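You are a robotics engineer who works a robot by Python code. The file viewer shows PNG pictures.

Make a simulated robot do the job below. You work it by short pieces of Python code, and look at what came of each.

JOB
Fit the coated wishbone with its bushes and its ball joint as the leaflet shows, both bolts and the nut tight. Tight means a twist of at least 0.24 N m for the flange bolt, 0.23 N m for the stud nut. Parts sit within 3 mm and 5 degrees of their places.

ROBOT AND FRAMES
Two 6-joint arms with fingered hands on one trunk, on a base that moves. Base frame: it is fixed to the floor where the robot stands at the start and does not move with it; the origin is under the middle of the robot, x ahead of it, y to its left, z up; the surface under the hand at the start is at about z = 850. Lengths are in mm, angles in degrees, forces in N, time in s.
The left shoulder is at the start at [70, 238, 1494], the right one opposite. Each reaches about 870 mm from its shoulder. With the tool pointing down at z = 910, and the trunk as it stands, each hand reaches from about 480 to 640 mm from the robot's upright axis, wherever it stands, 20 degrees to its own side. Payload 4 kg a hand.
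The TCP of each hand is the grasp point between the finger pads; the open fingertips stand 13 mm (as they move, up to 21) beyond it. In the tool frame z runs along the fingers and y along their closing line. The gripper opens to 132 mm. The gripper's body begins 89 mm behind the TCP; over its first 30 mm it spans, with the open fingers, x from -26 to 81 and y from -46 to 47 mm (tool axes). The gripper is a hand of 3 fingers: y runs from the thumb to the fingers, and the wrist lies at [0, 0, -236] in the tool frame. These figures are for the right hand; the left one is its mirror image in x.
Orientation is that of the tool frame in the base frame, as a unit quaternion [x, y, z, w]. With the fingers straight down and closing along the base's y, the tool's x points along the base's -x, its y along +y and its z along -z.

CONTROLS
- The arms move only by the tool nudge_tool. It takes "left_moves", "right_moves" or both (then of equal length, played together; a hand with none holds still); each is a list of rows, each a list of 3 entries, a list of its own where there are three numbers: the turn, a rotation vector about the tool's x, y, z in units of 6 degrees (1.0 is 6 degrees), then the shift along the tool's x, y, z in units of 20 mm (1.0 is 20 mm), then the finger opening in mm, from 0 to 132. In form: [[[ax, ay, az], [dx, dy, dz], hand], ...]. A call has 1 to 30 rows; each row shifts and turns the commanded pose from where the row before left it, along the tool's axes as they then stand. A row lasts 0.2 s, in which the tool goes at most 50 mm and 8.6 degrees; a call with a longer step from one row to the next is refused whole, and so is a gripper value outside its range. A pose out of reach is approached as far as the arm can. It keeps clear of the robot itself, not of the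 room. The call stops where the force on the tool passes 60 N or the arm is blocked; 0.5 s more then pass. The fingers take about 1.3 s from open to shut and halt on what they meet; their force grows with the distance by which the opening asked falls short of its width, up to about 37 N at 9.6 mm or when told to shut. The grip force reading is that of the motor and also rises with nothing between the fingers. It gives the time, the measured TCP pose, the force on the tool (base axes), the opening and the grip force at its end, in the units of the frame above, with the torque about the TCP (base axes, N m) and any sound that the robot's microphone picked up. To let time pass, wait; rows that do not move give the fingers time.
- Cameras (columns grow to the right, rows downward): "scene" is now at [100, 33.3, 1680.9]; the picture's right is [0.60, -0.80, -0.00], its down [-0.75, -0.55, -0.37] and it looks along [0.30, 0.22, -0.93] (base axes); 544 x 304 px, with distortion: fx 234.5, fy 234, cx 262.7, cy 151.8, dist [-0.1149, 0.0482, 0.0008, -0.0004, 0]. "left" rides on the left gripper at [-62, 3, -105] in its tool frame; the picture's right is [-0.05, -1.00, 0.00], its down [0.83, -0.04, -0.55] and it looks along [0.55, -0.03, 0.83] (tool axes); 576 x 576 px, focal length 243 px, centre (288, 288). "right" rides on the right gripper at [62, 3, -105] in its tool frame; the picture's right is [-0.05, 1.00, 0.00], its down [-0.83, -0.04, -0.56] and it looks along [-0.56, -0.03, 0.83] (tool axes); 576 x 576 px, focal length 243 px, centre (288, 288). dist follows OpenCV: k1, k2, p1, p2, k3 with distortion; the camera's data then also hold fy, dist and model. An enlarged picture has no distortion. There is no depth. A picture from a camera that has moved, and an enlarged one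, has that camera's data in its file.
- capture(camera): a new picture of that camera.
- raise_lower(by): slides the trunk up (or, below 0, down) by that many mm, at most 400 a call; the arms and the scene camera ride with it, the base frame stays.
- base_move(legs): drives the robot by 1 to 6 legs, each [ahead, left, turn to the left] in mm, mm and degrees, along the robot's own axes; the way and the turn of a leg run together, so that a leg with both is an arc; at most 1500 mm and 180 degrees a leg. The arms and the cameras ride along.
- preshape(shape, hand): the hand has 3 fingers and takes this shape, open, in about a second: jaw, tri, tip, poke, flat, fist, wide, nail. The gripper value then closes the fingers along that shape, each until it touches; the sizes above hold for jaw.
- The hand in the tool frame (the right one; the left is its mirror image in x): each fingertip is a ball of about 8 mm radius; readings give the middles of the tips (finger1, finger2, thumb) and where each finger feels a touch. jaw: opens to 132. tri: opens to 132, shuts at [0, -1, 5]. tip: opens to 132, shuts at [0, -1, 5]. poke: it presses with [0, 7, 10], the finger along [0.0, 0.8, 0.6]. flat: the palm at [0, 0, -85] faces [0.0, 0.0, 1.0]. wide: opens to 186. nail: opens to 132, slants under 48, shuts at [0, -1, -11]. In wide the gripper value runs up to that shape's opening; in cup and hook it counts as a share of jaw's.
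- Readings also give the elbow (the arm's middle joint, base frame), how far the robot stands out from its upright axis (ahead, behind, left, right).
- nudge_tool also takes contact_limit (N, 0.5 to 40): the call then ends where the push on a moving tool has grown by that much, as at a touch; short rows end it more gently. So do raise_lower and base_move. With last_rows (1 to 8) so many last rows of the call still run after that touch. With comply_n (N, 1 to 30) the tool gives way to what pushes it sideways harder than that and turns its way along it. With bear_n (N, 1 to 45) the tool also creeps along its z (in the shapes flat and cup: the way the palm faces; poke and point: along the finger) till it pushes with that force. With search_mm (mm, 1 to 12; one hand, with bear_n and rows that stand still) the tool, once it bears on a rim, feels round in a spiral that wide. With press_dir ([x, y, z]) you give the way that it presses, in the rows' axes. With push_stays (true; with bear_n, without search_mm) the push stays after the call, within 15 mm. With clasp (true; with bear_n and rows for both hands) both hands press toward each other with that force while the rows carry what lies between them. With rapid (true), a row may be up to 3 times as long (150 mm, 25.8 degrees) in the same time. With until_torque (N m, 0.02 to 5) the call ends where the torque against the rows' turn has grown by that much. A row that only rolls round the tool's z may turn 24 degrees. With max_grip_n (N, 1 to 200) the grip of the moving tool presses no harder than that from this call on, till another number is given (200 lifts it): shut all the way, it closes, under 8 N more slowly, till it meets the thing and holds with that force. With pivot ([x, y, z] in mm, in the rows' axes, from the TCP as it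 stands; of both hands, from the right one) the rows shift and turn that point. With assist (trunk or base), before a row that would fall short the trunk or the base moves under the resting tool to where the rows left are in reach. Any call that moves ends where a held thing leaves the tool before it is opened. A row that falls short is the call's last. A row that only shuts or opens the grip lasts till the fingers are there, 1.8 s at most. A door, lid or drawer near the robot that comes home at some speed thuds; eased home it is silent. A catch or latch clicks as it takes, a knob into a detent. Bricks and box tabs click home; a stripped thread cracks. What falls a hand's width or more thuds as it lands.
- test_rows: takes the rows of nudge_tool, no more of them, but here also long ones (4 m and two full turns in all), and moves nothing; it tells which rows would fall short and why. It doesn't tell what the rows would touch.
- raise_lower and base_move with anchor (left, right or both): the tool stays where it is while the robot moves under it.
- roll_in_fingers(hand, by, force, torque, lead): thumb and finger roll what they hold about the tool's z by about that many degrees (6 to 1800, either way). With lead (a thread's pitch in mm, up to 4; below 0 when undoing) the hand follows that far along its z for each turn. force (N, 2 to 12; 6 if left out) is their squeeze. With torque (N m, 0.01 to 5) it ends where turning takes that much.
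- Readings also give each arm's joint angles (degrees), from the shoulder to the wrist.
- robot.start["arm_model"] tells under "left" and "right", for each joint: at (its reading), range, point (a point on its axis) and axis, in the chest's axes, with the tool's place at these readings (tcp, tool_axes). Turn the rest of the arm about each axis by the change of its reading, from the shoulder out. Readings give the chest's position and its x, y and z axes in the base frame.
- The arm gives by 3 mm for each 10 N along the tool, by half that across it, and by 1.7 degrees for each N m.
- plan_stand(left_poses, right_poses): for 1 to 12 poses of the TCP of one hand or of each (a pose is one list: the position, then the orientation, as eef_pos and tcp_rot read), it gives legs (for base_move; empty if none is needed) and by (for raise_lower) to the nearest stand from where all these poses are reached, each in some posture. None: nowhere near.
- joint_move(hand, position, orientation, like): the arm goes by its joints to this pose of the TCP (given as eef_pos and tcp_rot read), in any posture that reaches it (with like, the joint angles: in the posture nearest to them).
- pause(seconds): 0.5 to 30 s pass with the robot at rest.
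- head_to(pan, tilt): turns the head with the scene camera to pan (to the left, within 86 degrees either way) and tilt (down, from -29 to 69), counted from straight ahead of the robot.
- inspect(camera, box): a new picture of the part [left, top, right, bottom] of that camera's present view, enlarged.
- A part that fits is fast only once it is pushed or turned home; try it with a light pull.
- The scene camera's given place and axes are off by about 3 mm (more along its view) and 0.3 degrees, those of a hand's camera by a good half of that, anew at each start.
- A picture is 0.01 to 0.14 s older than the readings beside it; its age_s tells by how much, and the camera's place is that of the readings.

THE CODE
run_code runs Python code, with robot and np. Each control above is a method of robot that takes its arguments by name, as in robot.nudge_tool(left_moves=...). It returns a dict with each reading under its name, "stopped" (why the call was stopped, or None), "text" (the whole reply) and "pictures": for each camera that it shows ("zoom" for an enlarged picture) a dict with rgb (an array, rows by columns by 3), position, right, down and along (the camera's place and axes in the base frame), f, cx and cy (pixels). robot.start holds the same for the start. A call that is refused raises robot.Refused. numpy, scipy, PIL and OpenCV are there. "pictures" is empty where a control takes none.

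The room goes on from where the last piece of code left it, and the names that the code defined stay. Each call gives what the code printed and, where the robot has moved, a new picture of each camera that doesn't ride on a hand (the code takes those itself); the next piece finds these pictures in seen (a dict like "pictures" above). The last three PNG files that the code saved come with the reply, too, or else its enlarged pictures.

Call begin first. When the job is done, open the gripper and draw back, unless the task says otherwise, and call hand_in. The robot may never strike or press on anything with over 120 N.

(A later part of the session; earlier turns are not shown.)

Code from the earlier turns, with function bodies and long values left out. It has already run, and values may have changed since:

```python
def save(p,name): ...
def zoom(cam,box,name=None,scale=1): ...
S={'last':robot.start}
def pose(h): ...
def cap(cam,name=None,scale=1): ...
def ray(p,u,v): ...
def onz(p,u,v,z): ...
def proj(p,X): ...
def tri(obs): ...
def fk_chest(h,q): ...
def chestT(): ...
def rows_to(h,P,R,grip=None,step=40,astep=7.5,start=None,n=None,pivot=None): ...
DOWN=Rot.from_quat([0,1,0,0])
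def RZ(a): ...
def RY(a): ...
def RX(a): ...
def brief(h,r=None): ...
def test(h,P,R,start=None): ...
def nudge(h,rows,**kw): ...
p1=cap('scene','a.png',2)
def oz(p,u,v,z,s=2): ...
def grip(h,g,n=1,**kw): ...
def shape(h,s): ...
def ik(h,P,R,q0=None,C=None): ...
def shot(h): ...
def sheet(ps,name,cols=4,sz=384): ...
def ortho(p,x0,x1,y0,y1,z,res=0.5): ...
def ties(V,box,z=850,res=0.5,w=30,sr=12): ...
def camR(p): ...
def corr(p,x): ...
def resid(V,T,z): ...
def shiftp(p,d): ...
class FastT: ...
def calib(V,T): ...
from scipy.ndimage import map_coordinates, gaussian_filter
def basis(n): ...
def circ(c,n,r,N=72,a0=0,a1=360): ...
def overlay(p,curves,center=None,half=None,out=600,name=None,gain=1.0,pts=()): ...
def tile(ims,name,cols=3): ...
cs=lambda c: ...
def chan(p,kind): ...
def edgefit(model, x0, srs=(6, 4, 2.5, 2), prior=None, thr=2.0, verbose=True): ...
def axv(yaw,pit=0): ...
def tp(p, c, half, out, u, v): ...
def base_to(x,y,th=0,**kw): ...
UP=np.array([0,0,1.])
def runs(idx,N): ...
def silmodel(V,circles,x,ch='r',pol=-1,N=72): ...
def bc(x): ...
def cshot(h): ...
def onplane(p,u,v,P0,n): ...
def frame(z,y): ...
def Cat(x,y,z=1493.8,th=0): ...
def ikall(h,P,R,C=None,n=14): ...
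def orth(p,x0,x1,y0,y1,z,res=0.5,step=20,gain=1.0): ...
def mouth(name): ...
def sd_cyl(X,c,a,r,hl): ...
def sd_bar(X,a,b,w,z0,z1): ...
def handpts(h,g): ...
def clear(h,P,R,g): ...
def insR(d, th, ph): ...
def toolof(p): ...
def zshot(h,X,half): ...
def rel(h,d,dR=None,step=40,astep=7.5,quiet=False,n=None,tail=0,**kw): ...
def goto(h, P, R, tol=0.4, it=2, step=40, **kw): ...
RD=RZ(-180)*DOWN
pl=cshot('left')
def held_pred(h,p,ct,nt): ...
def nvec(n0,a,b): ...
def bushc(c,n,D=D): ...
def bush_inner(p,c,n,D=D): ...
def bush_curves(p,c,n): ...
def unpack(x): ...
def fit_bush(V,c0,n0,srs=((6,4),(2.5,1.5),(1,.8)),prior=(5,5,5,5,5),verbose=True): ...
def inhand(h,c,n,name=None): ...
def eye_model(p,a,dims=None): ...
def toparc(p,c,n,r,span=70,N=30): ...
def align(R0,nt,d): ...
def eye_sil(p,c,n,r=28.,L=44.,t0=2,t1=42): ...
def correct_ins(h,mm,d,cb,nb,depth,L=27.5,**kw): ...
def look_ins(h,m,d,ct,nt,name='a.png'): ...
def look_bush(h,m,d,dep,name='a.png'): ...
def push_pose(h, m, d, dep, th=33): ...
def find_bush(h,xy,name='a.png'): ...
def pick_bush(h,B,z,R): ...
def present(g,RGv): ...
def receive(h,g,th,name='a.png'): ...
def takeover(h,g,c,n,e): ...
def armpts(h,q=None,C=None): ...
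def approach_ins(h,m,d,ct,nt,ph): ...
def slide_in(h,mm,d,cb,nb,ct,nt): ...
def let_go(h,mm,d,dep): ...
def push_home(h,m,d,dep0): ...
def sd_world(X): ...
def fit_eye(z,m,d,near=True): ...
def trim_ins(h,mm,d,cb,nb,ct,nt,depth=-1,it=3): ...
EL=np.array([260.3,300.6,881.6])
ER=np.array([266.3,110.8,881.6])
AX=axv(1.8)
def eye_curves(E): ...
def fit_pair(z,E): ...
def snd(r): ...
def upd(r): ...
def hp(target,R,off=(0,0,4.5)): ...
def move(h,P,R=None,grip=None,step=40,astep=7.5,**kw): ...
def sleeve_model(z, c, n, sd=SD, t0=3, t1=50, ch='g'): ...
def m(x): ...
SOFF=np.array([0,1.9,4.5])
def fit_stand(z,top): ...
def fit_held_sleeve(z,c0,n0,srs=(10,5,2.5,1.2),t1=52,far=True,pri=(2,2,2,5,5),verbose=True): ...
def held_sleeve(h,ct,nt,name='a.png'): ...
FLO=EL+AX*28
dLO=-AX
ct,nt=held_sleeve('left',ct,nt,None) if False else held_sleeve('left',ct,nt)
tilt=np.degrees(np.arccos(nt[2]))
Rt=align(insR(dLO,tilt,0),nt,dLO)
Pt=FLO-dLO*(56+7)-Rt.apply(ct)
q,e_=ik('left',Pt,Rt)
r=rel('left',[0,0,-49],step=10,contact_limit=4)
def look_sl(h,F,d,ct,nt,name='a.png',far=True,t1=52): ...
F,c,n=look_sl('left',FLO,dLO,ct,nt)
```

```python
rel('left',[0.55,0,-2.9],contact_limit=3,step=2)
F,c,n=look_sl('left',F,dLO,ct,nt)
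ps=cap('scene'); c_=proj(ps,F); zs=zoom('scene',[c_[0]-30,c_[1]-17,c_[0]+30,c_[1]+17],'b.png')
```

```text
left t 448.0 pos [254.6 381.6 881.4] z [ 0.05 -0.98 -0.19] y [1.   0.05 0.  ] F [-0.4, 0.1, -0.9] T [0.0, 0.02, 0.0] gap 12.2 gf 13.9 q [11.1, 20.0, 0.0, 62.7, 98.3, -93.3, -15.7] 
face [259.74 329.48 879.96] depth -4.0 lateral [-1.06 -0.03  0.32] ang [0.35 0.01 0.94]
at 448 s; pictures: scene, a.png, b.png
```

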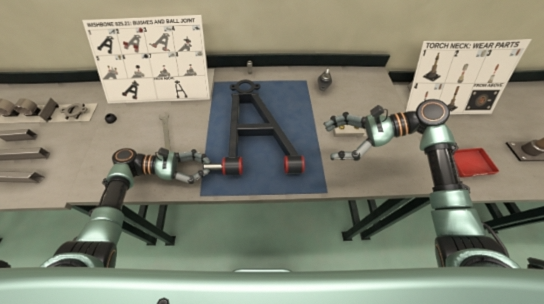

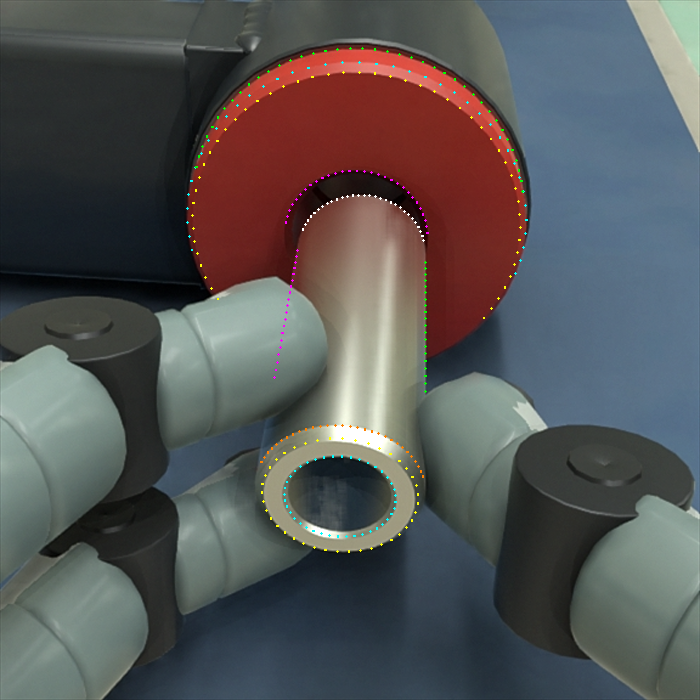

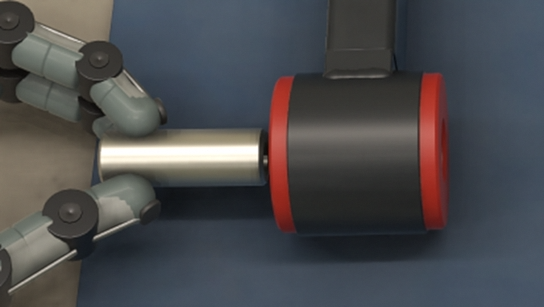

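```python
rel('left',np.array([1.0,0,0])+dLO*2.5,contact_limit=3,step=2)
F,c,n=look_sl('left',F,dLO,ct,nt,None)
e=F-(c+n*56); lat=e-dLO*(e@dLO)
if np.linalg.norm(lat)>0.6: rel('left',lat*0.8+dLO*0.5,contact_limit=3,quiet=True)
r=rel('left',dLO*14,step=1.2,contact_limit=2.5)
F2,c,n=look_sl('left',F,dLO,ct,nt,far=False,t1=40)
```

```text
left t 448.7 pos [257.4 379.5 881.6] z [ 0.05 -0.98 -0.19] y [1.   0.05 0.  ] F [-0.1, 0.0, -1.3] T [0.0, 0.01, 0.01] gap 11.9 gf 13.7 q [11.4, 19.7, 0.0, 62.4, 98.0, -93.2, -15.7] 
face [259.41 329.08 879.97] depth -1.8 lateral [ 0.16  0.01 -0.14] ang [0.59 0.02 1.12]
left t 451.4 pos [257.  367.2 881.4] z [ 0.05 -0.98 -0.19] y [1.   0.05 0.  ] F [0.2, 0.4, -0.1] T [-0.01, -0.03, 0.0] gap 11.9 gf 13.9 q [11.0, 18.3, 0.0, 63.6, 96.9, -92.4, -15.0] 
face [259.22 329.7  880.21] depth 11.2 lateral [ 0.03  0.   -0.08] ang [0.86 0.03 1.07]
at 451 s; pictures: scene, a.png
```

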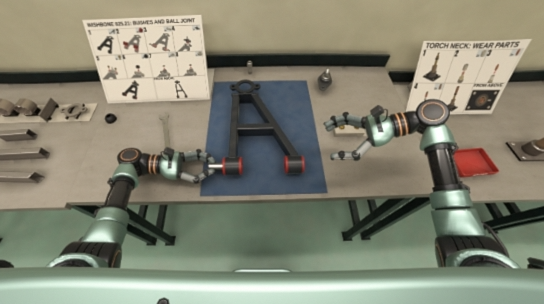

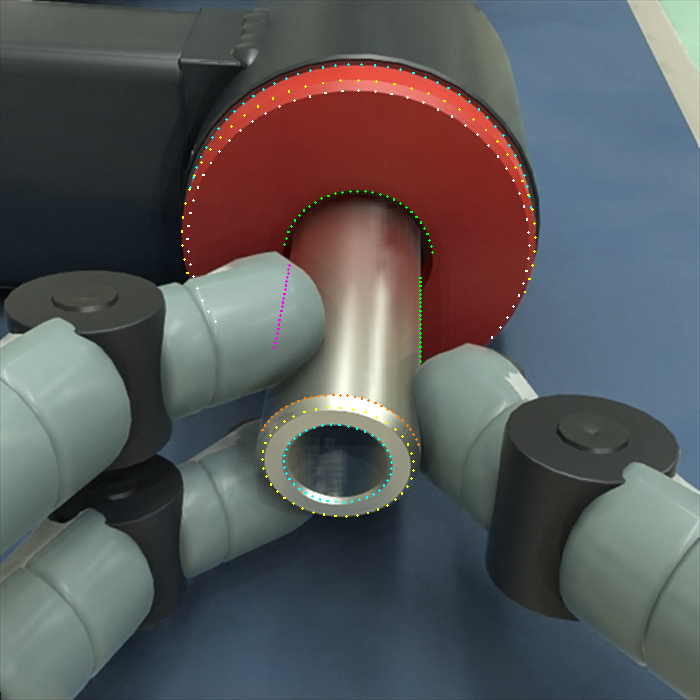

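```python
r=rel('left',dLO*23,step=1.5,contact_limit=3)
upd(robot.pause(seconds=0.5)); print(S['left_mean force'],S.get('left_touch'))
z=zshot('left',F-dLO*10,48); _=overlay(z,[],name='a.png',out=500)
ps=cap('scene'); c_=proj(ps,F); zs=zoom('scene',[c_[0]-30,c_[1]-17,c_[0]+30,c_[1]+17],'b.png')
```

```text
left t 455.4 pos [258.9 346.5 881.2] z [ 0.05 -0.98 -0.19] y [1.   0.05 0.  ] F [-2.2, 0.7, -0.2] T [-0.01, 0.02, -0.06] gap 11.9 gf 14.4 q [10.6, 16.0, 0.0, 65.3, 94.8, -91.2, -13.7] STOP:stopped in row 16 (left hand): the force on the tool changed by as much as was asked; the commanded pose now lies on the row's line, as far along as the tool got
[-2.74, 0.35, -1.09] [[-7.1, 8.2, 4.2], [8.2, 7.9, 3.7], [1.4, -7.6, 4.3]]
at 456 s; pictures: scene, a.png, b.png
```

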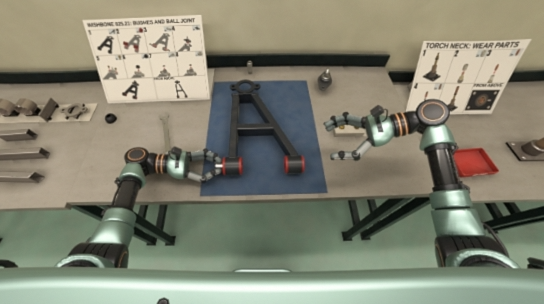

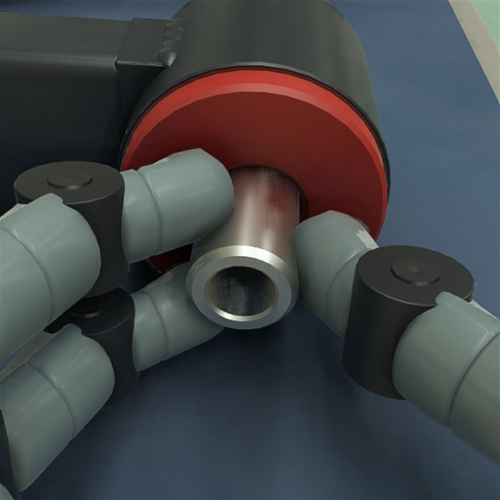

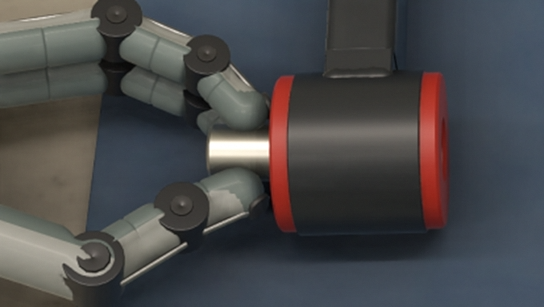

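```python
grip('left',30)
rel('left',-dLO*25+UP*6,step=6,contact_limit=3,quiet=True)
rel('left',[0,10,80],quiet=True)
r=upd(robot.raise_lower(by=90)); print(S['chest position'])
DWt=RZ(1.8)*RZ(-180)*DOWN
move('left',[265,500,990],RZ(-90)*RX(0)*DOWN,quiet=True) if False else None
base_to(-240,100)
brief('left')
print(ikall('left',EL+[0,10,70],DWt)); print(test('left',EL+[0,10,80],DWt))
```

```text
[-204.9, 206.3, 1412.6]
base [-236.0, 96.4, 0.3] None
left t 463.9 pos [ 232.1  271.2 1058.2] z [ 0.05 -0.98 -0.19] y [1.   0.05 0.  ] F [1.0, -0.4, -0.7] T [-0.01, -0.03, 0.01] gap 30.4 gf 0.1 q [7.6, 24.9, 0.0, 81.8, 104.0, -90.4, -0.1] 
[array([  16.28,   -4.41,    0.  ,   92.32,   -4.43, -108.65,  -88.41])]
left hand would fall short: row 8, 9, 10, 11, 12, 13 (row 8: joint 5 at its end (1 is at the shoulder); short by 2.0 mm and 4.0 degrees; another posture of the arm reaches the last pose; with assist the robot looks for a place from which the rows are in reach)
left fingertips at the last pose, as now bent (base frame): [[249.0, 288.0, 956.0], [273.0, 289.0, 956.0], [259.0, 336.0, 957.0]]
at 464 s; pictures: scene
```

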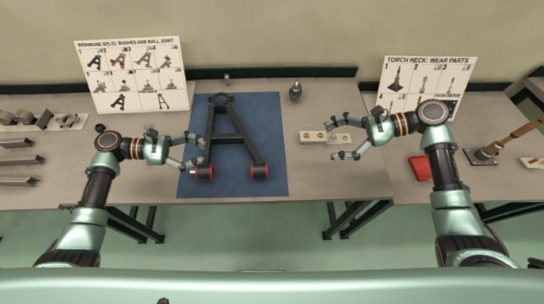

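```python
move('left',EL+[0,20,110],quiet=True)
r=upd(robot.raise_lower(by=50,anchor='both')); print(S['chest position'],r['stopped'])
move('left',EL+[0,12,85],DWt)
grip('left',104)
goto('left',EL+[0,12,65],DWt)
z=zshot('left',EL+AX*10,60); _=overlay(z,eye_curves(EL)+[circ(EL+AX*51,AX,10,24)],gain=1.3,name='a.png')
```

```text
[-231.0, 101.1, 1464.7] None
left t 469.9 pos [258.9 313.3 968.5] z [ 0.  0. -1.] y [ 0.03 -1.   -0.  ] F [-0.1, -0.2, -0.4] T [0.03, 0.04, 0.03] gap 30.4 gf 0.2 q [14.3, -4.0, 0.0, 89.2, -4.3, -103.5, -88.2] 
left t 473.2 pos [260.  311.9 948.3] z [ 0. -0. -1.] y [ 0.03 -1.    0.  ] F [0.2, -0.1, 0.6] T [-0.01, -0.02, -0.02] gap 103.8 gf 0.1 q [13.7, -4.0, 0.0, 86.4, -3.8, -99.8, -87.7]
at 473 s; pictures: scene, a.png
```

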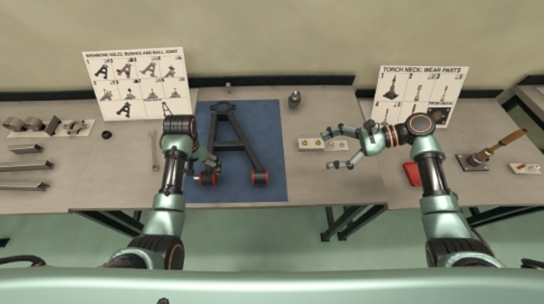

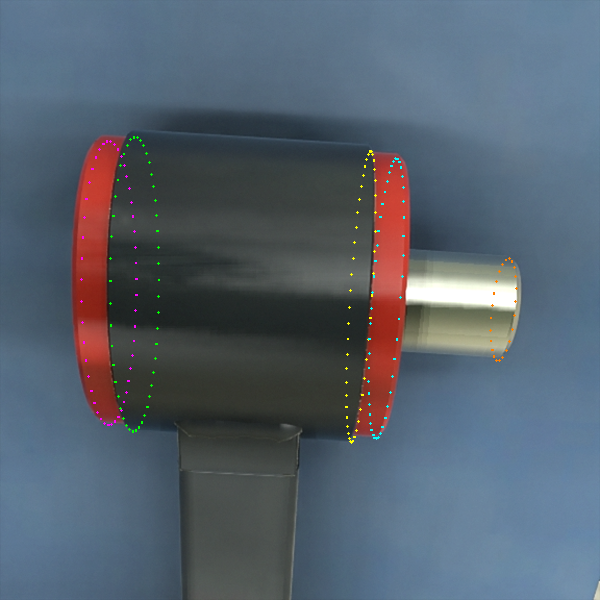

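```python
grip('left',120)
Pc,Rc=toolof(zshot('left',EL,60))
r=rel('left',EL+[-0.9,1,7+4.5]-Pc,step=12,contact_limit=4)
for g in(90,75,64):
    grip('left',g,max_grip_n=5); print(g,S['left_finger_gap'],S['left_grip_force'],S.get('left_touch'),S['left_ft_force'])
z=zshot('left',EL,60); _=overlay(z,[],gain=1.3,name='a.png',out=500)
```

```text
left t 476.9 pos [259.6 298.3 890.2] z [ 0. -0. -1.] y [ 0.03 -1.    0.  ] F [-0.2, -0.7, -0.7] T [0.04, -0.03, 0.01] gap 120.3 gf 0.0 q [14.1, -5.2, 0.0, 75.4, -4.8, -89.2, -86.7] 
90 85.4 0.0 None [0.2, 0.6, -0.7]
75 74.7 0.1 None [-0.2, -0.5, 0.4]
64 62.8 0.0 None [-0.1, -0.1, -0.2]
at 481 s; pictures: scene, a.png
```

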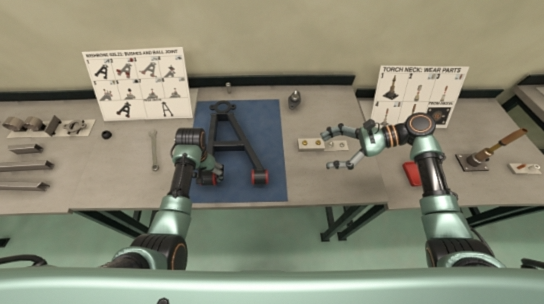

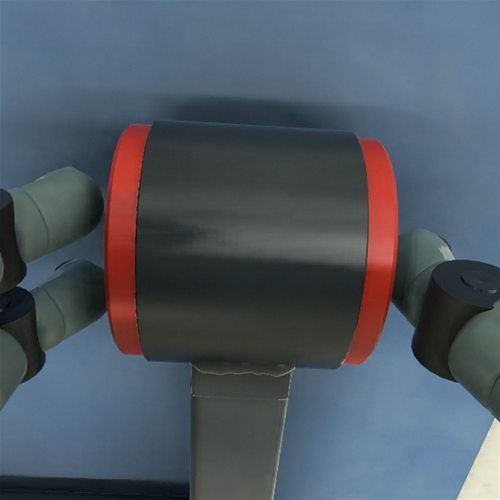

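```python
rel('left',[0,2.0,1.5],quiet=True)
for f in(4,8,14,22):
    r=grip('left',0,max_grip_n=f); r=upd(robot.pause(seconds=0.5)); print(f,S['left_finger_gap'],S['left_grip_force'],S.get('left_touch'),S['left_mean force'])
grip('left',80)
rel('left',[0,0,70],quiet=True)
zr=zshot('right',EL-AX*28,40); _=overlay(zr,[],gain=1.5,name='b.png',out=500)
```

```text
4 52.0 4.4 [[-9.8, 29.5, 6.0], [11.7, 28.7, 4.8], [0.3, -27.0, -0.9]] [-0.18, -1.69, -0.33]
8 50.2 8.6 [[-10.6, 28.7, 6.1], [11.3, 29.4, 4.6], [0.0, -26.5, -1.3]] [-0.23, -1.69, 0.22]
14 49.6 13.5 [[-10.9, 29.6, 5.8], [12.0, 28.5, 4.7], [-0.3, -28.2, -1.3]] [-0.25, -2.11, -0.02]
22 48.7 22.2 [[-10.6, 28.7, 5.6], [11.3, 28.6, 4.8], [-0.1, -27.0, -1.5]] [-0.18, -1.73, -0.21]
at 488 s; pictures: scene, b.png
```

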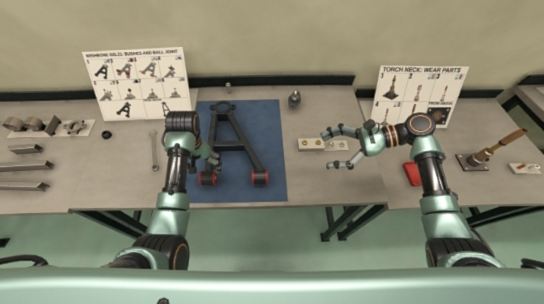

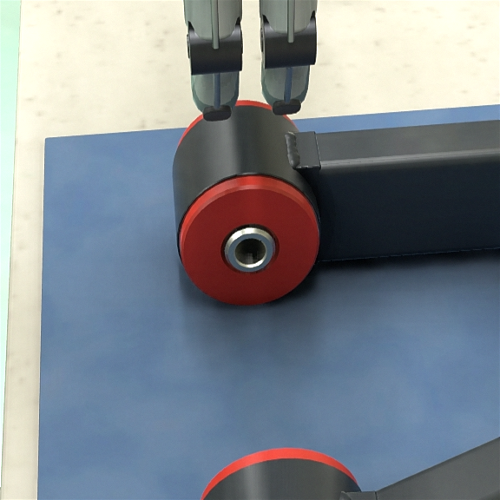

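```python
def end_depth(h,F,d,name='a.png'):
    # F flange face centre, d into the eye; returns how far the sleeve's end lies inside the face
    z=zshot(h,F,33)
    m1=lambda x:[(z,toparc(z,x+d*6.4,d,27,60,30),x,-1,'r'),(z,circ(x+d*1,d,27,72),x,-1,'r')]
    x=edgefit(m1,np.array(F),srs=(12,6),thr=.5,prior=[3,3,1],verbose=False)
    m2=lambda x:[(z,circ(x,d,26,72),x,0,'R'),(z,toparc(z,x+d*1,d,27,70),x,0,'R'),(z,circ(x,d,11.4,48),x,0,'R')]
    x=edgefit(m2,x,srs=(3,1.5,1),thr=.3,prior=[2,2,2],verbose=False)
    best=None
    def m3(y):
        c=x+d*y[0]+UP*y[1]+np.cross(d,UP)*y[2]; return [(z,circ(c,d,8.7,40),c,0,'g'),(z,circ(c,d,6.55,40),c,0,'g')]
    g=chan(z,'B')
    def score(t):
        c=x+d*t; f=lambda r:map_coordinates(g,proj(z,circ(c,d,r,60))[:,::-1].T-.5,order=1).mean()
        return f(7.6)-0.5*(f(5.4)+f(10.8))
    ts=np.arange(-6,6,.1); t0=ts[np.argmax([score(t) for t in ts])]
    y=edgefit(m3,[t0,0,0],srs=(2,1),thr=.3,prior=[2,.02,.3],verbose=False)
    print('face',x,'sleeve end inside by %.1f'%y[0])
    overlay(z,[k[1] for k in m2(x)+m3(y)],gain=1.4,name=name,out=500); return y[0]
end_depth('right',EL-AX*28.5,AX,'a.png')
move('left',[262,365,975],insR(-AX,35,0))
end_depth('left',EL+AX*28.5,-AX,'b.png')
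```

```text
face [261.93 272.62 881.64] sleeve end inside by 1.4
left t 492.1 pos [263.3 367.8 974.2] z [ 0.02 -0.82 -0.57] y [ 1.    0.03 -0.  ] F [-0.3, -0.9, -0.1] T [-0.01, 0.02, 0.01] gap 79.6 gf 0.1 q [20.2, 25.1, 0.0, 55.6, 77.1, -93.4, -16.5] 
face [260.23 329.04 880.8 ] sleeve end inside by 1.5
at 492 s; pictures: scene, a.png, b.png
```

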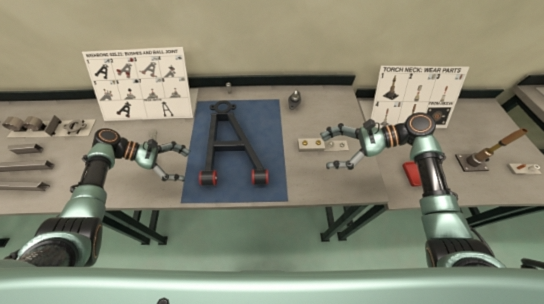

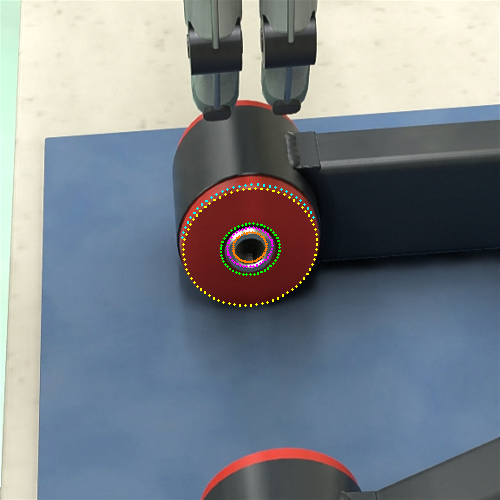

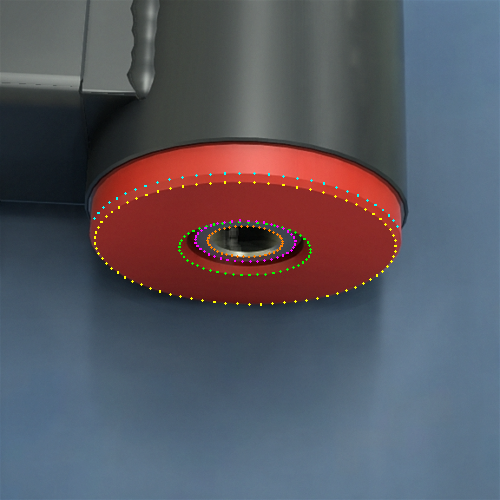

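```python
move('left',[262,420,1010],insR(-AX,35,0),quiet=True)
base_to(-210,267)
move('right',[262,232,945],insR(AX,33,0))
end_depth('right',EL-AX*28.5,AX,'a.png')
zr=zshot('right',EL-AX*28,20); _=overlay(zr,[],EL-AX*28,18,gain=1.5,name='b.png',out=500)
```

```text
base [-208.7, 270.5, -0.1] None
right t 496.7 pos [259.6 231.4 944.5] z [-0.02  0.84 -0.54] y [1.   0.03 0.  ] F [-0.1, -1.4, 0.0] T [0.0, -0.02, 0.0] gap 78.7 gf 0.1 q [12.0, -0.2, 0.0, 68.4, 57.2, -86.4, -9.4] 
face [261.18 271.11 881.82] sleeve end inside by -0.3
at 497 s; pictures: scene, a.png, b.png
```

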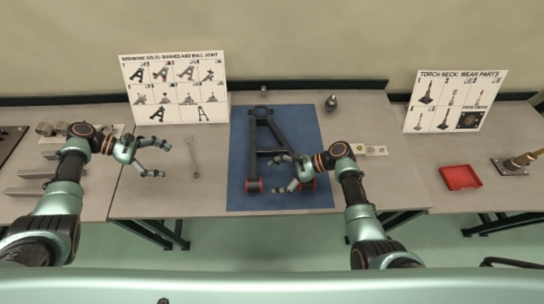

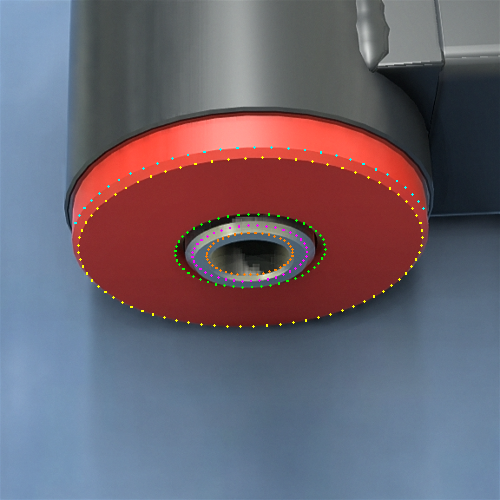

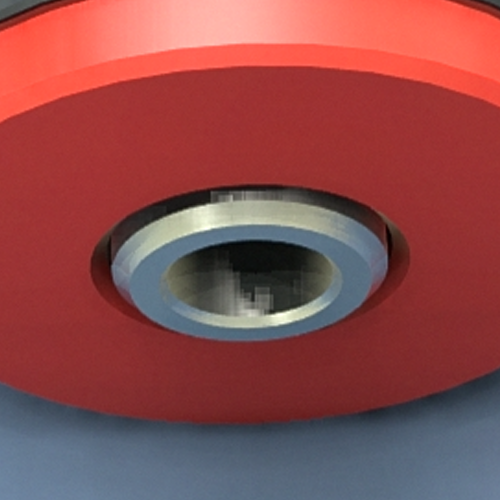

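```python
FLI=np.array([261.2,271.3,881.7])
Rp=insR(AX,40,0); upf=np.array([12,12,5.])
grip('right',8)
Pp=FLI+UP*10-AX*16-Rp.apply(upf)
print(clear('right',Pp,Rp,8))
goto('right',Pp+UP*25,Rp,it=1)
rel('right',-UP*25,step=8,contact_limit=3,quiet=True)
z=zshot('right',FLI,40); Pc,Rc=toolof(z); tips=Pc+Rc.apply(S['right_fingertips']); print(tips-FLI)
r=rel('right',AX*12,step=1,contact_limit=3)
upd(robot.pause(seconds=0.5)); print(S['right_mean force'],S.get('right_touch'))
z=zshot('right',FLI,40); Pc,Rc=toolof(z); tips=Pc+Rc.apply(S['right_fingertips']); print(tips-FLI); _=overlay(z,[tips],gain=1.4,name='b.png',out=500)
rel('right',-AX*22+UP*25,step=8,quiet=True)
zr=zshot('right',FLI,20); _=overlay(zr,[],FLI,18,gain=1.5,name='a.png',out=500)
```

```text
(np.float64(11.3), 'mat')
right t 499.8 pos [249.9 243.  909.9] z [-0.03  0.76 -0.64] y [ 1.    0.03 -0.01] F [0.2, -0.1, 0.1] T [0.02, -0.01, 0.02] gap 8.2 gf 0.0 q [10.6, -3.7, 0.0, 68.1, 46.7, -83.4, -9.0] 
[[  0.58 -19.2   10.24]
 [  0.88 -34.49  -8.39]
 [-24.78 -28.37   1.56]]
right t 503.9 pos [249.7 251.9 885.9] z [-0.03  0.76 -0.64] y [ 1.    0.03 -0.  ] F [0.0, -2.5, 0.3] T [0.03, -0.01, 0.01] gap 8.2 gf 0.1 q [12.6, -4.6, 0.0, 60.6, 46.5, -79.2, -12.7] 
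[0.16, -2.33, 0.13] [[16.9, 12.2, 10.1], None, None]
[[ -0.04  -6.28  10.8 ]
 [  1.37 -22.1   -7.75]
 [-24.29 -15.94   2.18]]
at 506 s; pictures: scene, b.png, a.png
```

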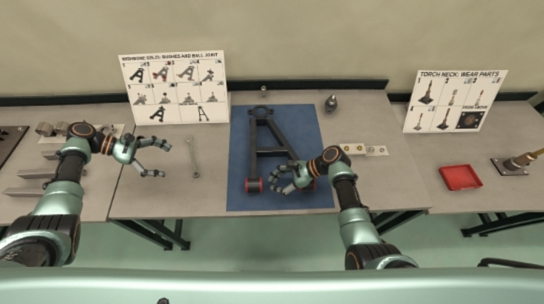

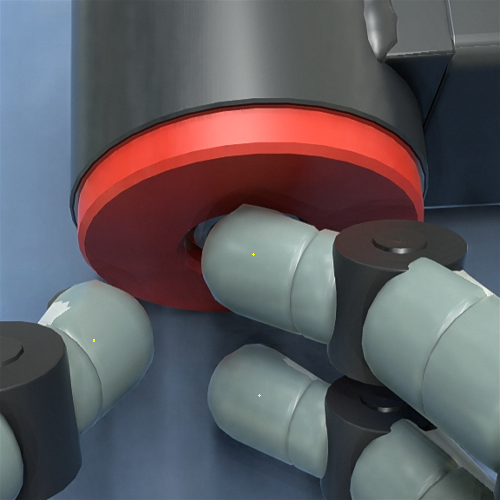

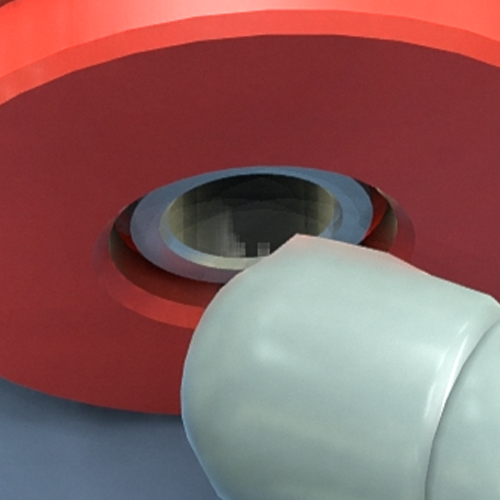

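```python
rel('right',[0,-20,80],quiet=True)
RS2=RY(-24)*DOWN; print(RS2.apply([0,0,1]),RS2.inv().apply([0,0,-1]))
bx,by,_=S['robot x, y, heading']
move('left',[bx+360,by+230,1060],insR(-AX,35,0))
move('right',[bx+500,by-230,1030],RY(-24)*RZ(-60)*DOWN)
move('right',[bx+540,by-225,1020],RS2)
grip('right',44)
SL2=np.array([737,262,906.])
for bxx in(20,50,80):
    for cz in(1464,1400):
        C=Cat(bxx,485,cz); print(bxx,cz,[np.round(q).tolist() for q in ikall('right',hp(SL2-UP*10,RS2),RS2,C,n=5)])
```

```text
[ 0.41  0.   -0.91] [0.41 0.   0.91]
left t 508.5 pos [ 152.9  499.7 1057.7] z [ 0.02 -0.82 -0.57] y [ 1.    0.03 -0.  ] F [-0.3, -0.1, -0.7] T [-0.03, 0.0, -0.02] gap 79.6 gf 0.0 q [-15.6, 45.4, 0.0, 106.3, 98.2, -76.7, 4.7] 
right t 510.8 pos [ 292.4   41.5 1032.4] z [ 0.41 -0.   -0.91] y [0.79 0.5  0.35] F [0.3, 1.0, -0.8] T [-0.01, -0.02, 0.01] gap 8.3 gf 0.0 q [0.5, -2.5, 0.0, 114.3, -2.2, -90.6, -31.3] 
right t 513.0 pos [ 331.5   43.3 1018.6] z [ 0.41 -0.   -0.91] y [ 0.  1. -0.] F [0.1, -0.7, 0.1] T [0.0, -0.03, 0.02] gap 8.3 gf 0.1 q [6.7, -2.8, 0.0, 104.8, -2.5, -87.5, -91.1] 
20 1464 []
20 1400 [[44.0, -1.0, 0.0, 38.0, -2.0, -58.0, -89.0]]
50 1464 [[40.0, -1.0, 0.0, 32.0, -2.0, -49.0, -88.0]]
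50 1400 [[35.0, -2.0, 0.0, 54.0, -2.0, -65.0, -89.0]]
80 1464 [[30.0, -1.0, 0.0, 49.0, -2.0, -56.0, -89.0]]
80 1400 [[27.0, -2.0, 0.0, 65.0, -2.0, -69.0, -89.0]]
at 514 s; pictures: scene
```

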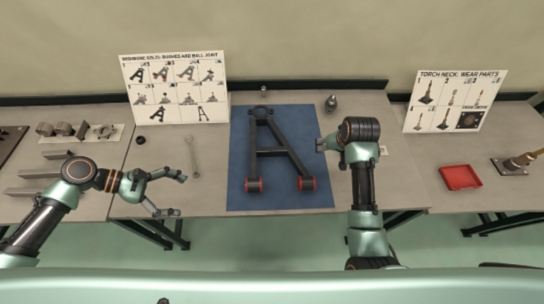

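```python
for u,v in((340,447),(300,440),(640,508),(680,515),(80,388)): print(onz(p1,u/2,v/2,0))
z=cshot('left'); save(z,'a.png')
for u,v in((370,338),(350,345),(362,455),(400,462)): print(onz(pl,u,v,200),onz(pl,u,v,300))
upd(robot.head_to(pan=20,tilt=69)); ps=cap('scene','b.png',2)
```

```text
[185.08 766.81   0.  ]
[174.16 925.07   0.  ]
[ 206.3  -319.99    0.  ]
[ 209.13 -457.58    0.  ]
[ 158.3  1920.11    0.  ]
[-117.19  -61.11  200.  ] [-78.08 -23.48 300.  ]
[-30.75 -28.2  200.  ] [ -0.78   5.95 300.  ]
[-30.04 338.2  200.  ] [ -0.14 333.58 300.  ]
[-151.46  354.11  200.  ] [-108.72  347.81  300.  ]
at 515 s; pictures: scene, a.png, b.png
```

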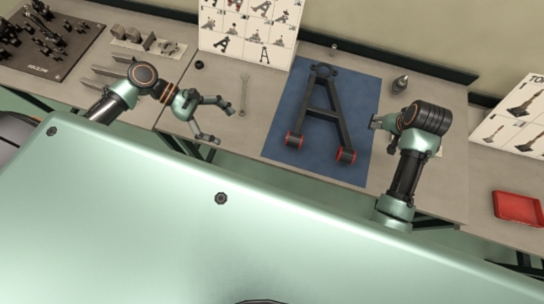

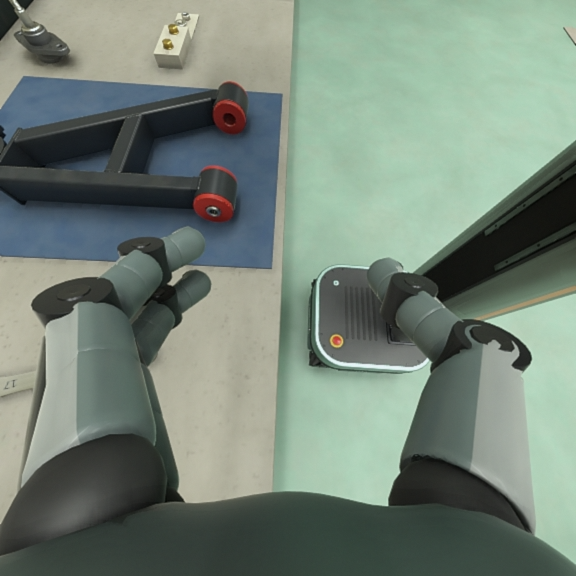

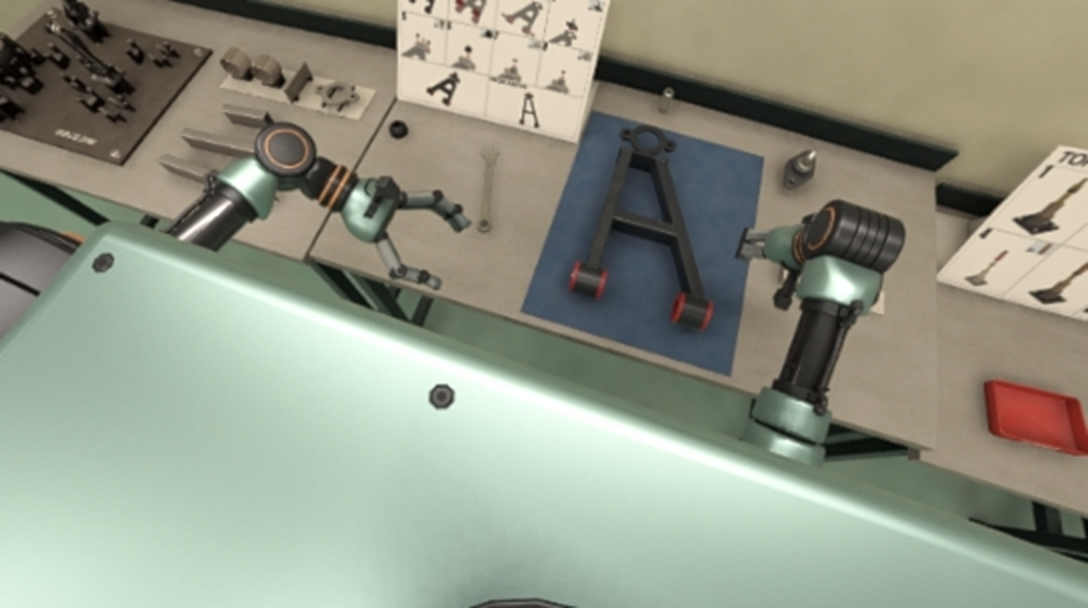

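```python
upd(robot.head_to(pan=0,tilt=58))
r=upd(robot.raise_lower(by=-60,anchor='both')); print(S['chest position'],r['stopped'])
base_to(-100,450); base_to(35,450)
brief('right')
P1=hp(SL2+UP*40,RS2)
goto('right',P1-[25,0,0],RS2)
z=zshot('right',SL2-UP*22,50)
_=overlay(z,[circ(SL2,UP,8.7,36),circ(SL2-UP*55.5,UP,9.8,36)],name='a.png',out=500)
cap('right','b.png')
```

```text
[-205.2, 271.3, 1404.1] None
base [-95.4, 447.8, -0.4] None
base [31.5, 453.0, -0.2] None
right t 521.8 pos [ 571.   228.5 1018.8] z [ 0.4   0.   -0.92] y [-0.  1. -0.] F [0.1, 1.3, 0.7] T [-0.02, -0.01, 0.0] gap 43.2 gf 0.0 q [10.5, -3.2, 0.0, 111.4, -3.1, -97.9, -91.4] 
right t 525.3 pos [709.3 260.5 950.3] z [ 0.41  0.   -0.91] y [-0.  1.  0.] F [-0.7, 0.1, -0.7] T [-0.05, 0.03, -0.03] gap 43.2 gf 0.0 q [31.9, -5.5, 0.0, 66.7, -5.3, -74.4, -87.9]
at 525 s; pictures: scene, a.png, b.png
```

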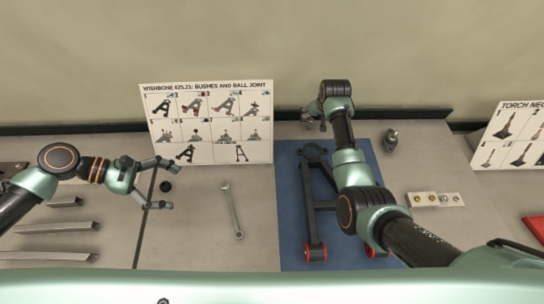

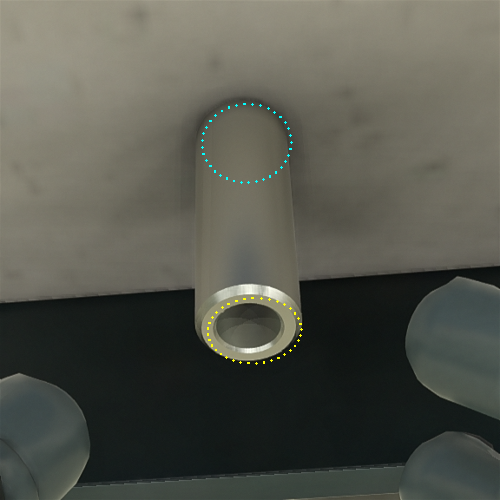

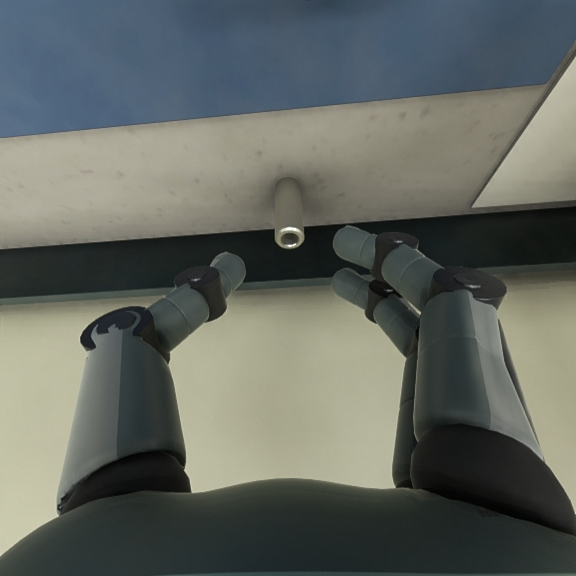

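```python
pp=cshot('right'); print('upstand',onz(pp,290,228,850.5))
top=fit_stand(z,SL2+[-1,-1,0])
Pc,Rc=toolof(z)
d_=top-UP*10-Rc.apply(SOFF)-Pc
rel('right',[d_[0],d_[1],-15],step=12,contact_limit=3,quiet=True)
z=zshot('right',top-UP*20,45); top=fit_stand(z,top); Pc,Rc=toolof(z)
rel('right',top-UP*10-Rc.apply(SOFF)-Pc,step=12,contact_limit=3)
grip('right',30)
z=zshot('right',top-UP*15,45); top=fit_stand(z,top); Pc,Rc=toolof(z); e=Rc.inv().apply(top-UP*10-Pc)-SOFF; print(e)
```

```text
upstand [778.98 260.99 850.5 ]
fit [735.01 260.93 905.81] n 112 med 0.12
fit [734.88 260.72 905.57] n 114 med 0.13
right t 528.4 pos [732.8 259.8 898.4] z [ 0.41  0.   -0.91] y [-0.  1.  0.] F [0.7, -0.2, -0.1] T [0.02, 0.0, 0.0] gap 43.2 gf 0.1 q [38.0, -4.5, 0.0, 47.5, -4.5, -61.3, -86.8] 
fit [735.13 260.81 905.99] n 126 med 0.16
[-0.55  0.16 -1.09]
at 529 s; pictures: scene, a.png
```

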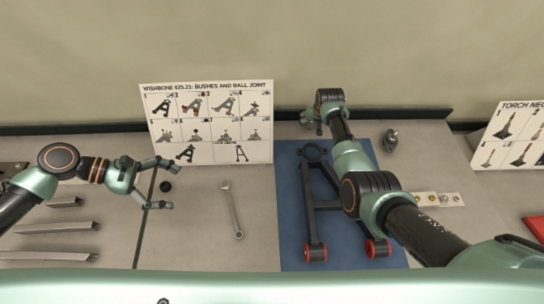

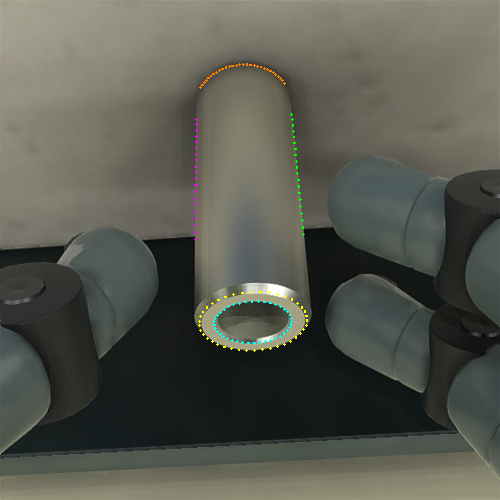

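```python
grip('right',0,max_grip_n=5); print(S['right_finger_gap'],S.get('right_touch'))
grip('right',0,max_grip_n=14); upd(robot.pause(seconds=0.5)); print(S['right_finger_gap'],S.get('right_touch'))
rel('right',[0,0,40],step=15,quiet=True)
nt=Rc.inv().apply(-UP); ct=Rc.inv().apply(top-Pc)
ct,nt=held_sleeve('right',ct,nt)
move('right',[640,240,1030])
base_to(-100,450); base_to(-210,206)
FRO=ER-AX*28.3; dRO=AX
Rt=align(insR(dRO,14,0),nt,dRO); Pt=FRO-dRO*(56+7)-Rt.apply(ct)
move('right',Pt+[0,-10,110],Rt,astep=6)
ct,nt=held_sleeve('right',ct,nt)
```

```text
11.1 [[7.9, 9.5, 6.9], [-7.3, 9.8, 2.9], [1.1, -8.1, 4.1]]
11.7 [[8.2, 9.3, 6.3], [-7.0, 10.2, 3.1], [1.6, -7.0, 3.7]]
fit [733.47 263.28 947.47   5.55   2.2 ] n 169 med 0.15
held [-3.64  3.07 -6.2 ] [0.319, -0.045, 0.947] 18.8
right t 534.4 pos [ 638.5  240.1 1031.3] z [ 0.41  0.   -0.91] y [-0.  1.  0.] F [0.8, 0.0, -1.3] T [0.02, -0.01, 0.0] gap 11.7 gf 14.2 q [22.1, -4.5, 0.0, 97.2, -4.1, -95.0, -90.6] 
base [-98.0, 447.5, 0.2] None
base [-209.8, 205.2, 0.2] None
right t 544.0 pos [265.4  16.5 993.6] z [ 0.01  0.95 -0.32] y [ 1.   -0.01 -0.  ] F [1.1, 0.1, 0.1] T [-0.05, 0.0, -0.01] gap 11.7 gf 13.4 q [12.5, 23.0, 0.0, 71.4, 93.4, -94.6, -6.4] 
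fit [268.74  10.74 994.08   0.31   5.87] n 167 med 0.17
held [-2.8   3.05 -6.23] [0.22, -0.039, 0.975] 12.9
at 544 s; pictures: scene, a.png
```

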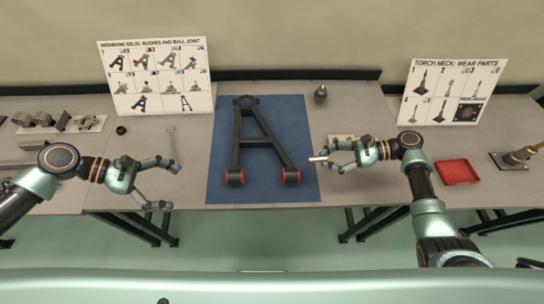

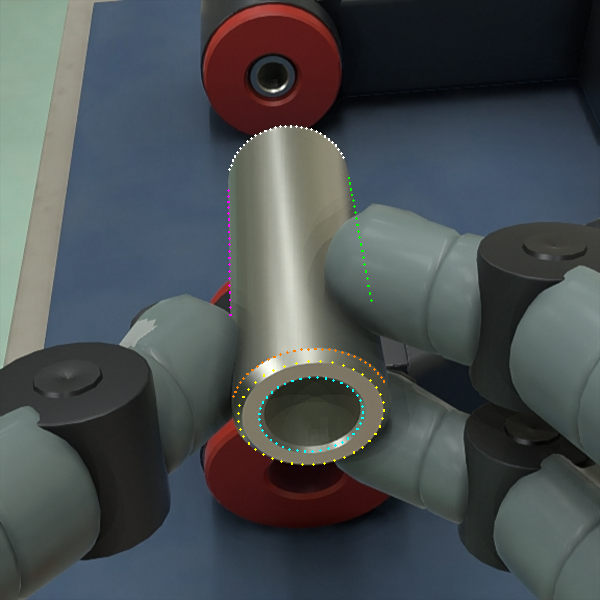

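```python
move('left',[200,420,1030],insR(-AX,30,0),quiet=True)
r=upd(robot.raise_lower(by=-80,anchor='both')); print(r['stopped'],S['chest position'])
tilt=np.degrees(np.arccos(nt[2]))
Rt=align(insR(dRO,tilt,0),nt,dRO); Pt=FRO-dRO*(56+8)-Rt.apply(ct)
q,e_=ik('right',Pt,Rt); print(q,round(e_,1),armpts('right',q)[3:6],clear('right',Pt,Rt,14))
goto('right',Pt+[0,0,50],Rt,it=1)
r=rel('right',[0,0,-49],step=10,contact_limit=4)
F,c,n=look_sl('right',FRO,dRO,ct,nt)
```

```text
None [-208.2, 204.2, 1323.9]
[ 16.54  19.56   0.    56.7   94.35 -96.45 -16.92] 0.0 [[ -25.97 -139.85 1043.57]
 [  60.77 -166.5   990.35]
 [ 264.43 -205.2   935.1 ]] (np.float64(8.0), 'mat')
right t 548.3 pos [266.4  25.2 932.4] z [ 0.01  0.98 -0.22] y [ 1.   -0.01 -0.  ] F [-0.1, -0.2, -0.8] T [-0.01, 0.01, 0.0] gap 11.7 gf 14.5 q [12.8, 22.6, 0.0, 70.6, 98.7, -95.3, -6.7] 
right t 551.2 pos [265.5  24.3 882.5] z [ 0.01  0.98 -0.22] y [ 1.   -0.01 -0.  ] F [0.4, -0.9, -1.3] T [0.01, -0.03, -0.03] gap 11.7 gf 13.8 q [15.9, 19.8, 0.0, 57.8, 94.7, -96.2, -16.6] 
face [267.01  81.59 882.8 ] depth -7.0 lateral [ 0.79  0.02 -0.05] ang [0.76 0.02 0.09]
at 551 s; pictures: scene, a.png
```

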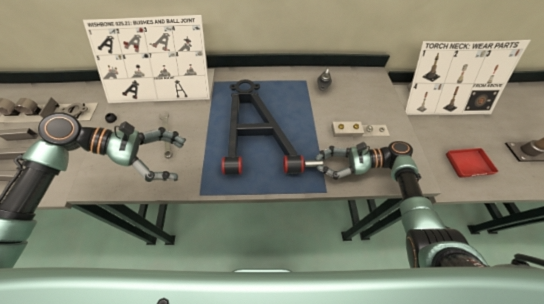

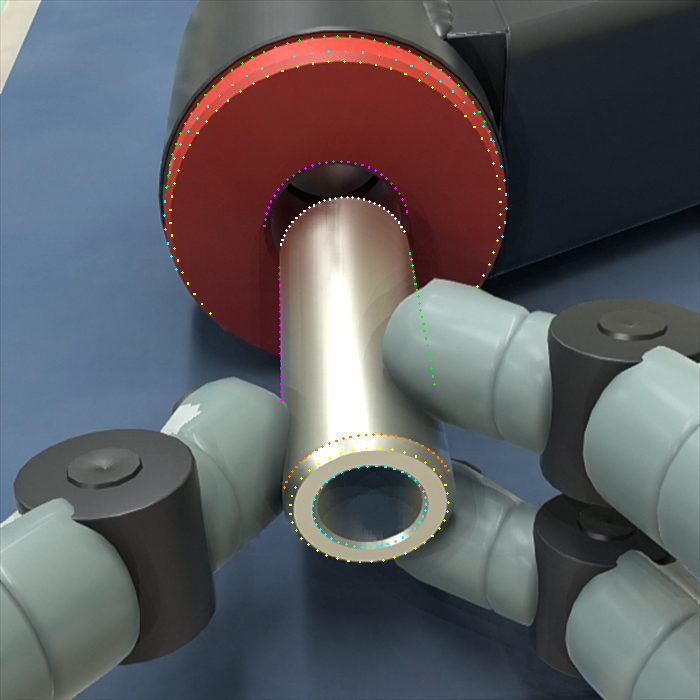

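```python
rel('right',np.array([-0.7,0,0])+dRO*5,contact_limit=3,step=2,quiet=True)
F,c,n=look_sl('right',F,dRO,ct,nt,None)
e=F-(c+n*56); lat=e-dRO*(e@dRO)
if np.linalg.norm(lat)>0.6: rel('right',lat*0.8+dRO*0.5,contact_limit=3,quiet=True)
r=rel('right',dRO*14,step=1.2,contact_limit=2.5)
F2,c,n=look_sl('right',F,dRO,ct,nt,far=False,t1=40)
if not r['stopped']:
    r=rel('right',dRO*21,step=1.5,contact_limit=3)
ps=cap('scene'); c_=proj(ps,F); zs=zoom('scene',[c_[0]-30,c_[1]-17,c_[0]+30,c_[1]+17],'b.png')
```

```text
face [267.16  80.89 883.76] depth -1.9 lateral [ 0.27  0.01 -0.51] ang [0.76 0.02 0.02]
right t 555.0 pos [266.3  43.2 883.8] z [ 0.01  0.97 -0.22] y [ 1.   -0.01 -0.  ] F [-0.5, 0.0, -1.4] T [-0.05, 0.03, 0.06] gap 9.6 gf 14.4 q [14.8, 18.1, 0.0, 60.6, 93.5, -94.9, -14.8] 
face [266.7   81.87 882.17] depth 11.7 lateral [0.32 0.01 1.17] ang [ 1.53  0.05 -0.96]
right t 558.7 pos [265.2  64.2 883.1] z [ 0.01  0.97 -0.22] y [ 1.   -0.01 -0.  ] F [-0.9, -0.8, -1.2] T [-0.01, 0.03, -0.01] gap 11.3 gf 14.2 q [13.7, 16.0, 0.0, 62.9, 91.9, -93.6, -13.6] STOP:stopped in row 14 (right hand): the force on the tool changed by as much as was asked; the commanded pose now lies on the row's line, as far along as the tool got
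at 559 s; pictures: scene, a.png, b.png
```

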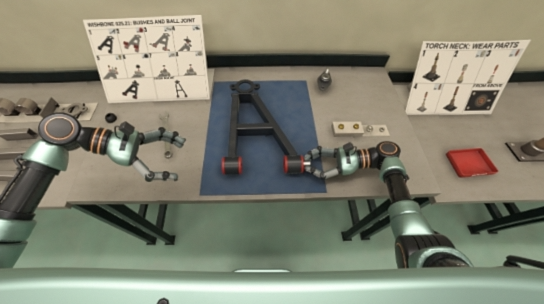

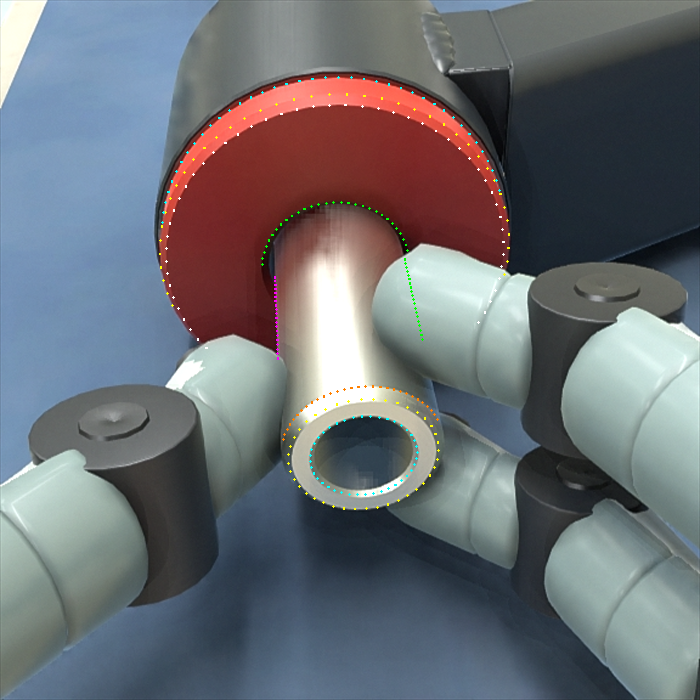

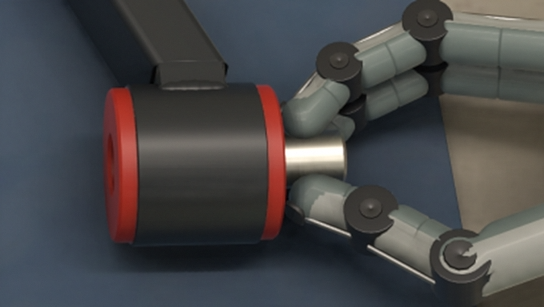

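```python
grip('right',30)
rel('right',-dRO*25+UP*6,step=6,contact_limit=3,quiet=True)
rel('right',[0,-10,80],quiet=True)
r=upd(robot.raise_lower(by=140)); print(S['chest position'])
base_to(-230,315)
RP=RZ(1.8+10.6)*DOWN
move('right',ER+[0,-20,110],quiet=True)
move('right',ER+[0,-12,85],RZ(1.8)*DOWN)
grip('right',120)
goto('right',ER+[0,-2,65],RZ(1.8)*DOWN)
def fit_eye_top(z,E):
    def m(x):
        M=[]
        for s in(1,-1):
            M.append((z,toparc(z,x[:3]+AX*s*x[3],AX,27,75),x[:3],-1,'r'))
            M.append((z,toparc(z,x[:3]+AX*s*x[4],AX,27.9,60),x[:3],1,'r'))
        return M+[(z,s_,x[:3],0,'b') for s_ in eye_sil(z,x[:3]-AX*22,AX) if s_[:,0].mean()<x[0]]
    x=edgefit(m,np.r_[E,27.4,22.3],srs=(10,5,2,1),thr=.4,prior=[3,3,1,.3,.3])
    return x[:3],[k[1] for k in m(x)]
z=zshot('right',ER-AX*10,60); E,cv_=fit_eye_top(z,ER); _=overlay(z,cv_,gain=1.3,name='a.png')
```

```text
[-209.1, 204.8, 1462.6]
base [-231.3, 313.3, 0.0] None
right t 572.0 pos [266.4  99.3 970.5] z [ 0.   -0.01 -1.  ] y [-0.03  1.   -0.01] F [0.0, -0.7, 0.0] T [-0.01, 0.05, -0.01] gap 31.0 gf 0.1 q [14.7, -3.6, 0.0, 89.0, -3.8, -103.6, -91.7] 
right t 575.1 pos [266.  109.6 947. ] z [-0.  0. -1.] y [-0.03  1.    0.  ] F [0.0, 0.4, -0.3] T [0.01, -0.02, -0.01] gap 119.4 gf 0.1 q [14.4, -4.6, 0.0, 85.0, -4.3, -99.4, -91.3] 
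fit [266.36 109.19 882.04  27.88  21.96] n 136 med 0.11
at 575 s; pictures: scene, a.png
```

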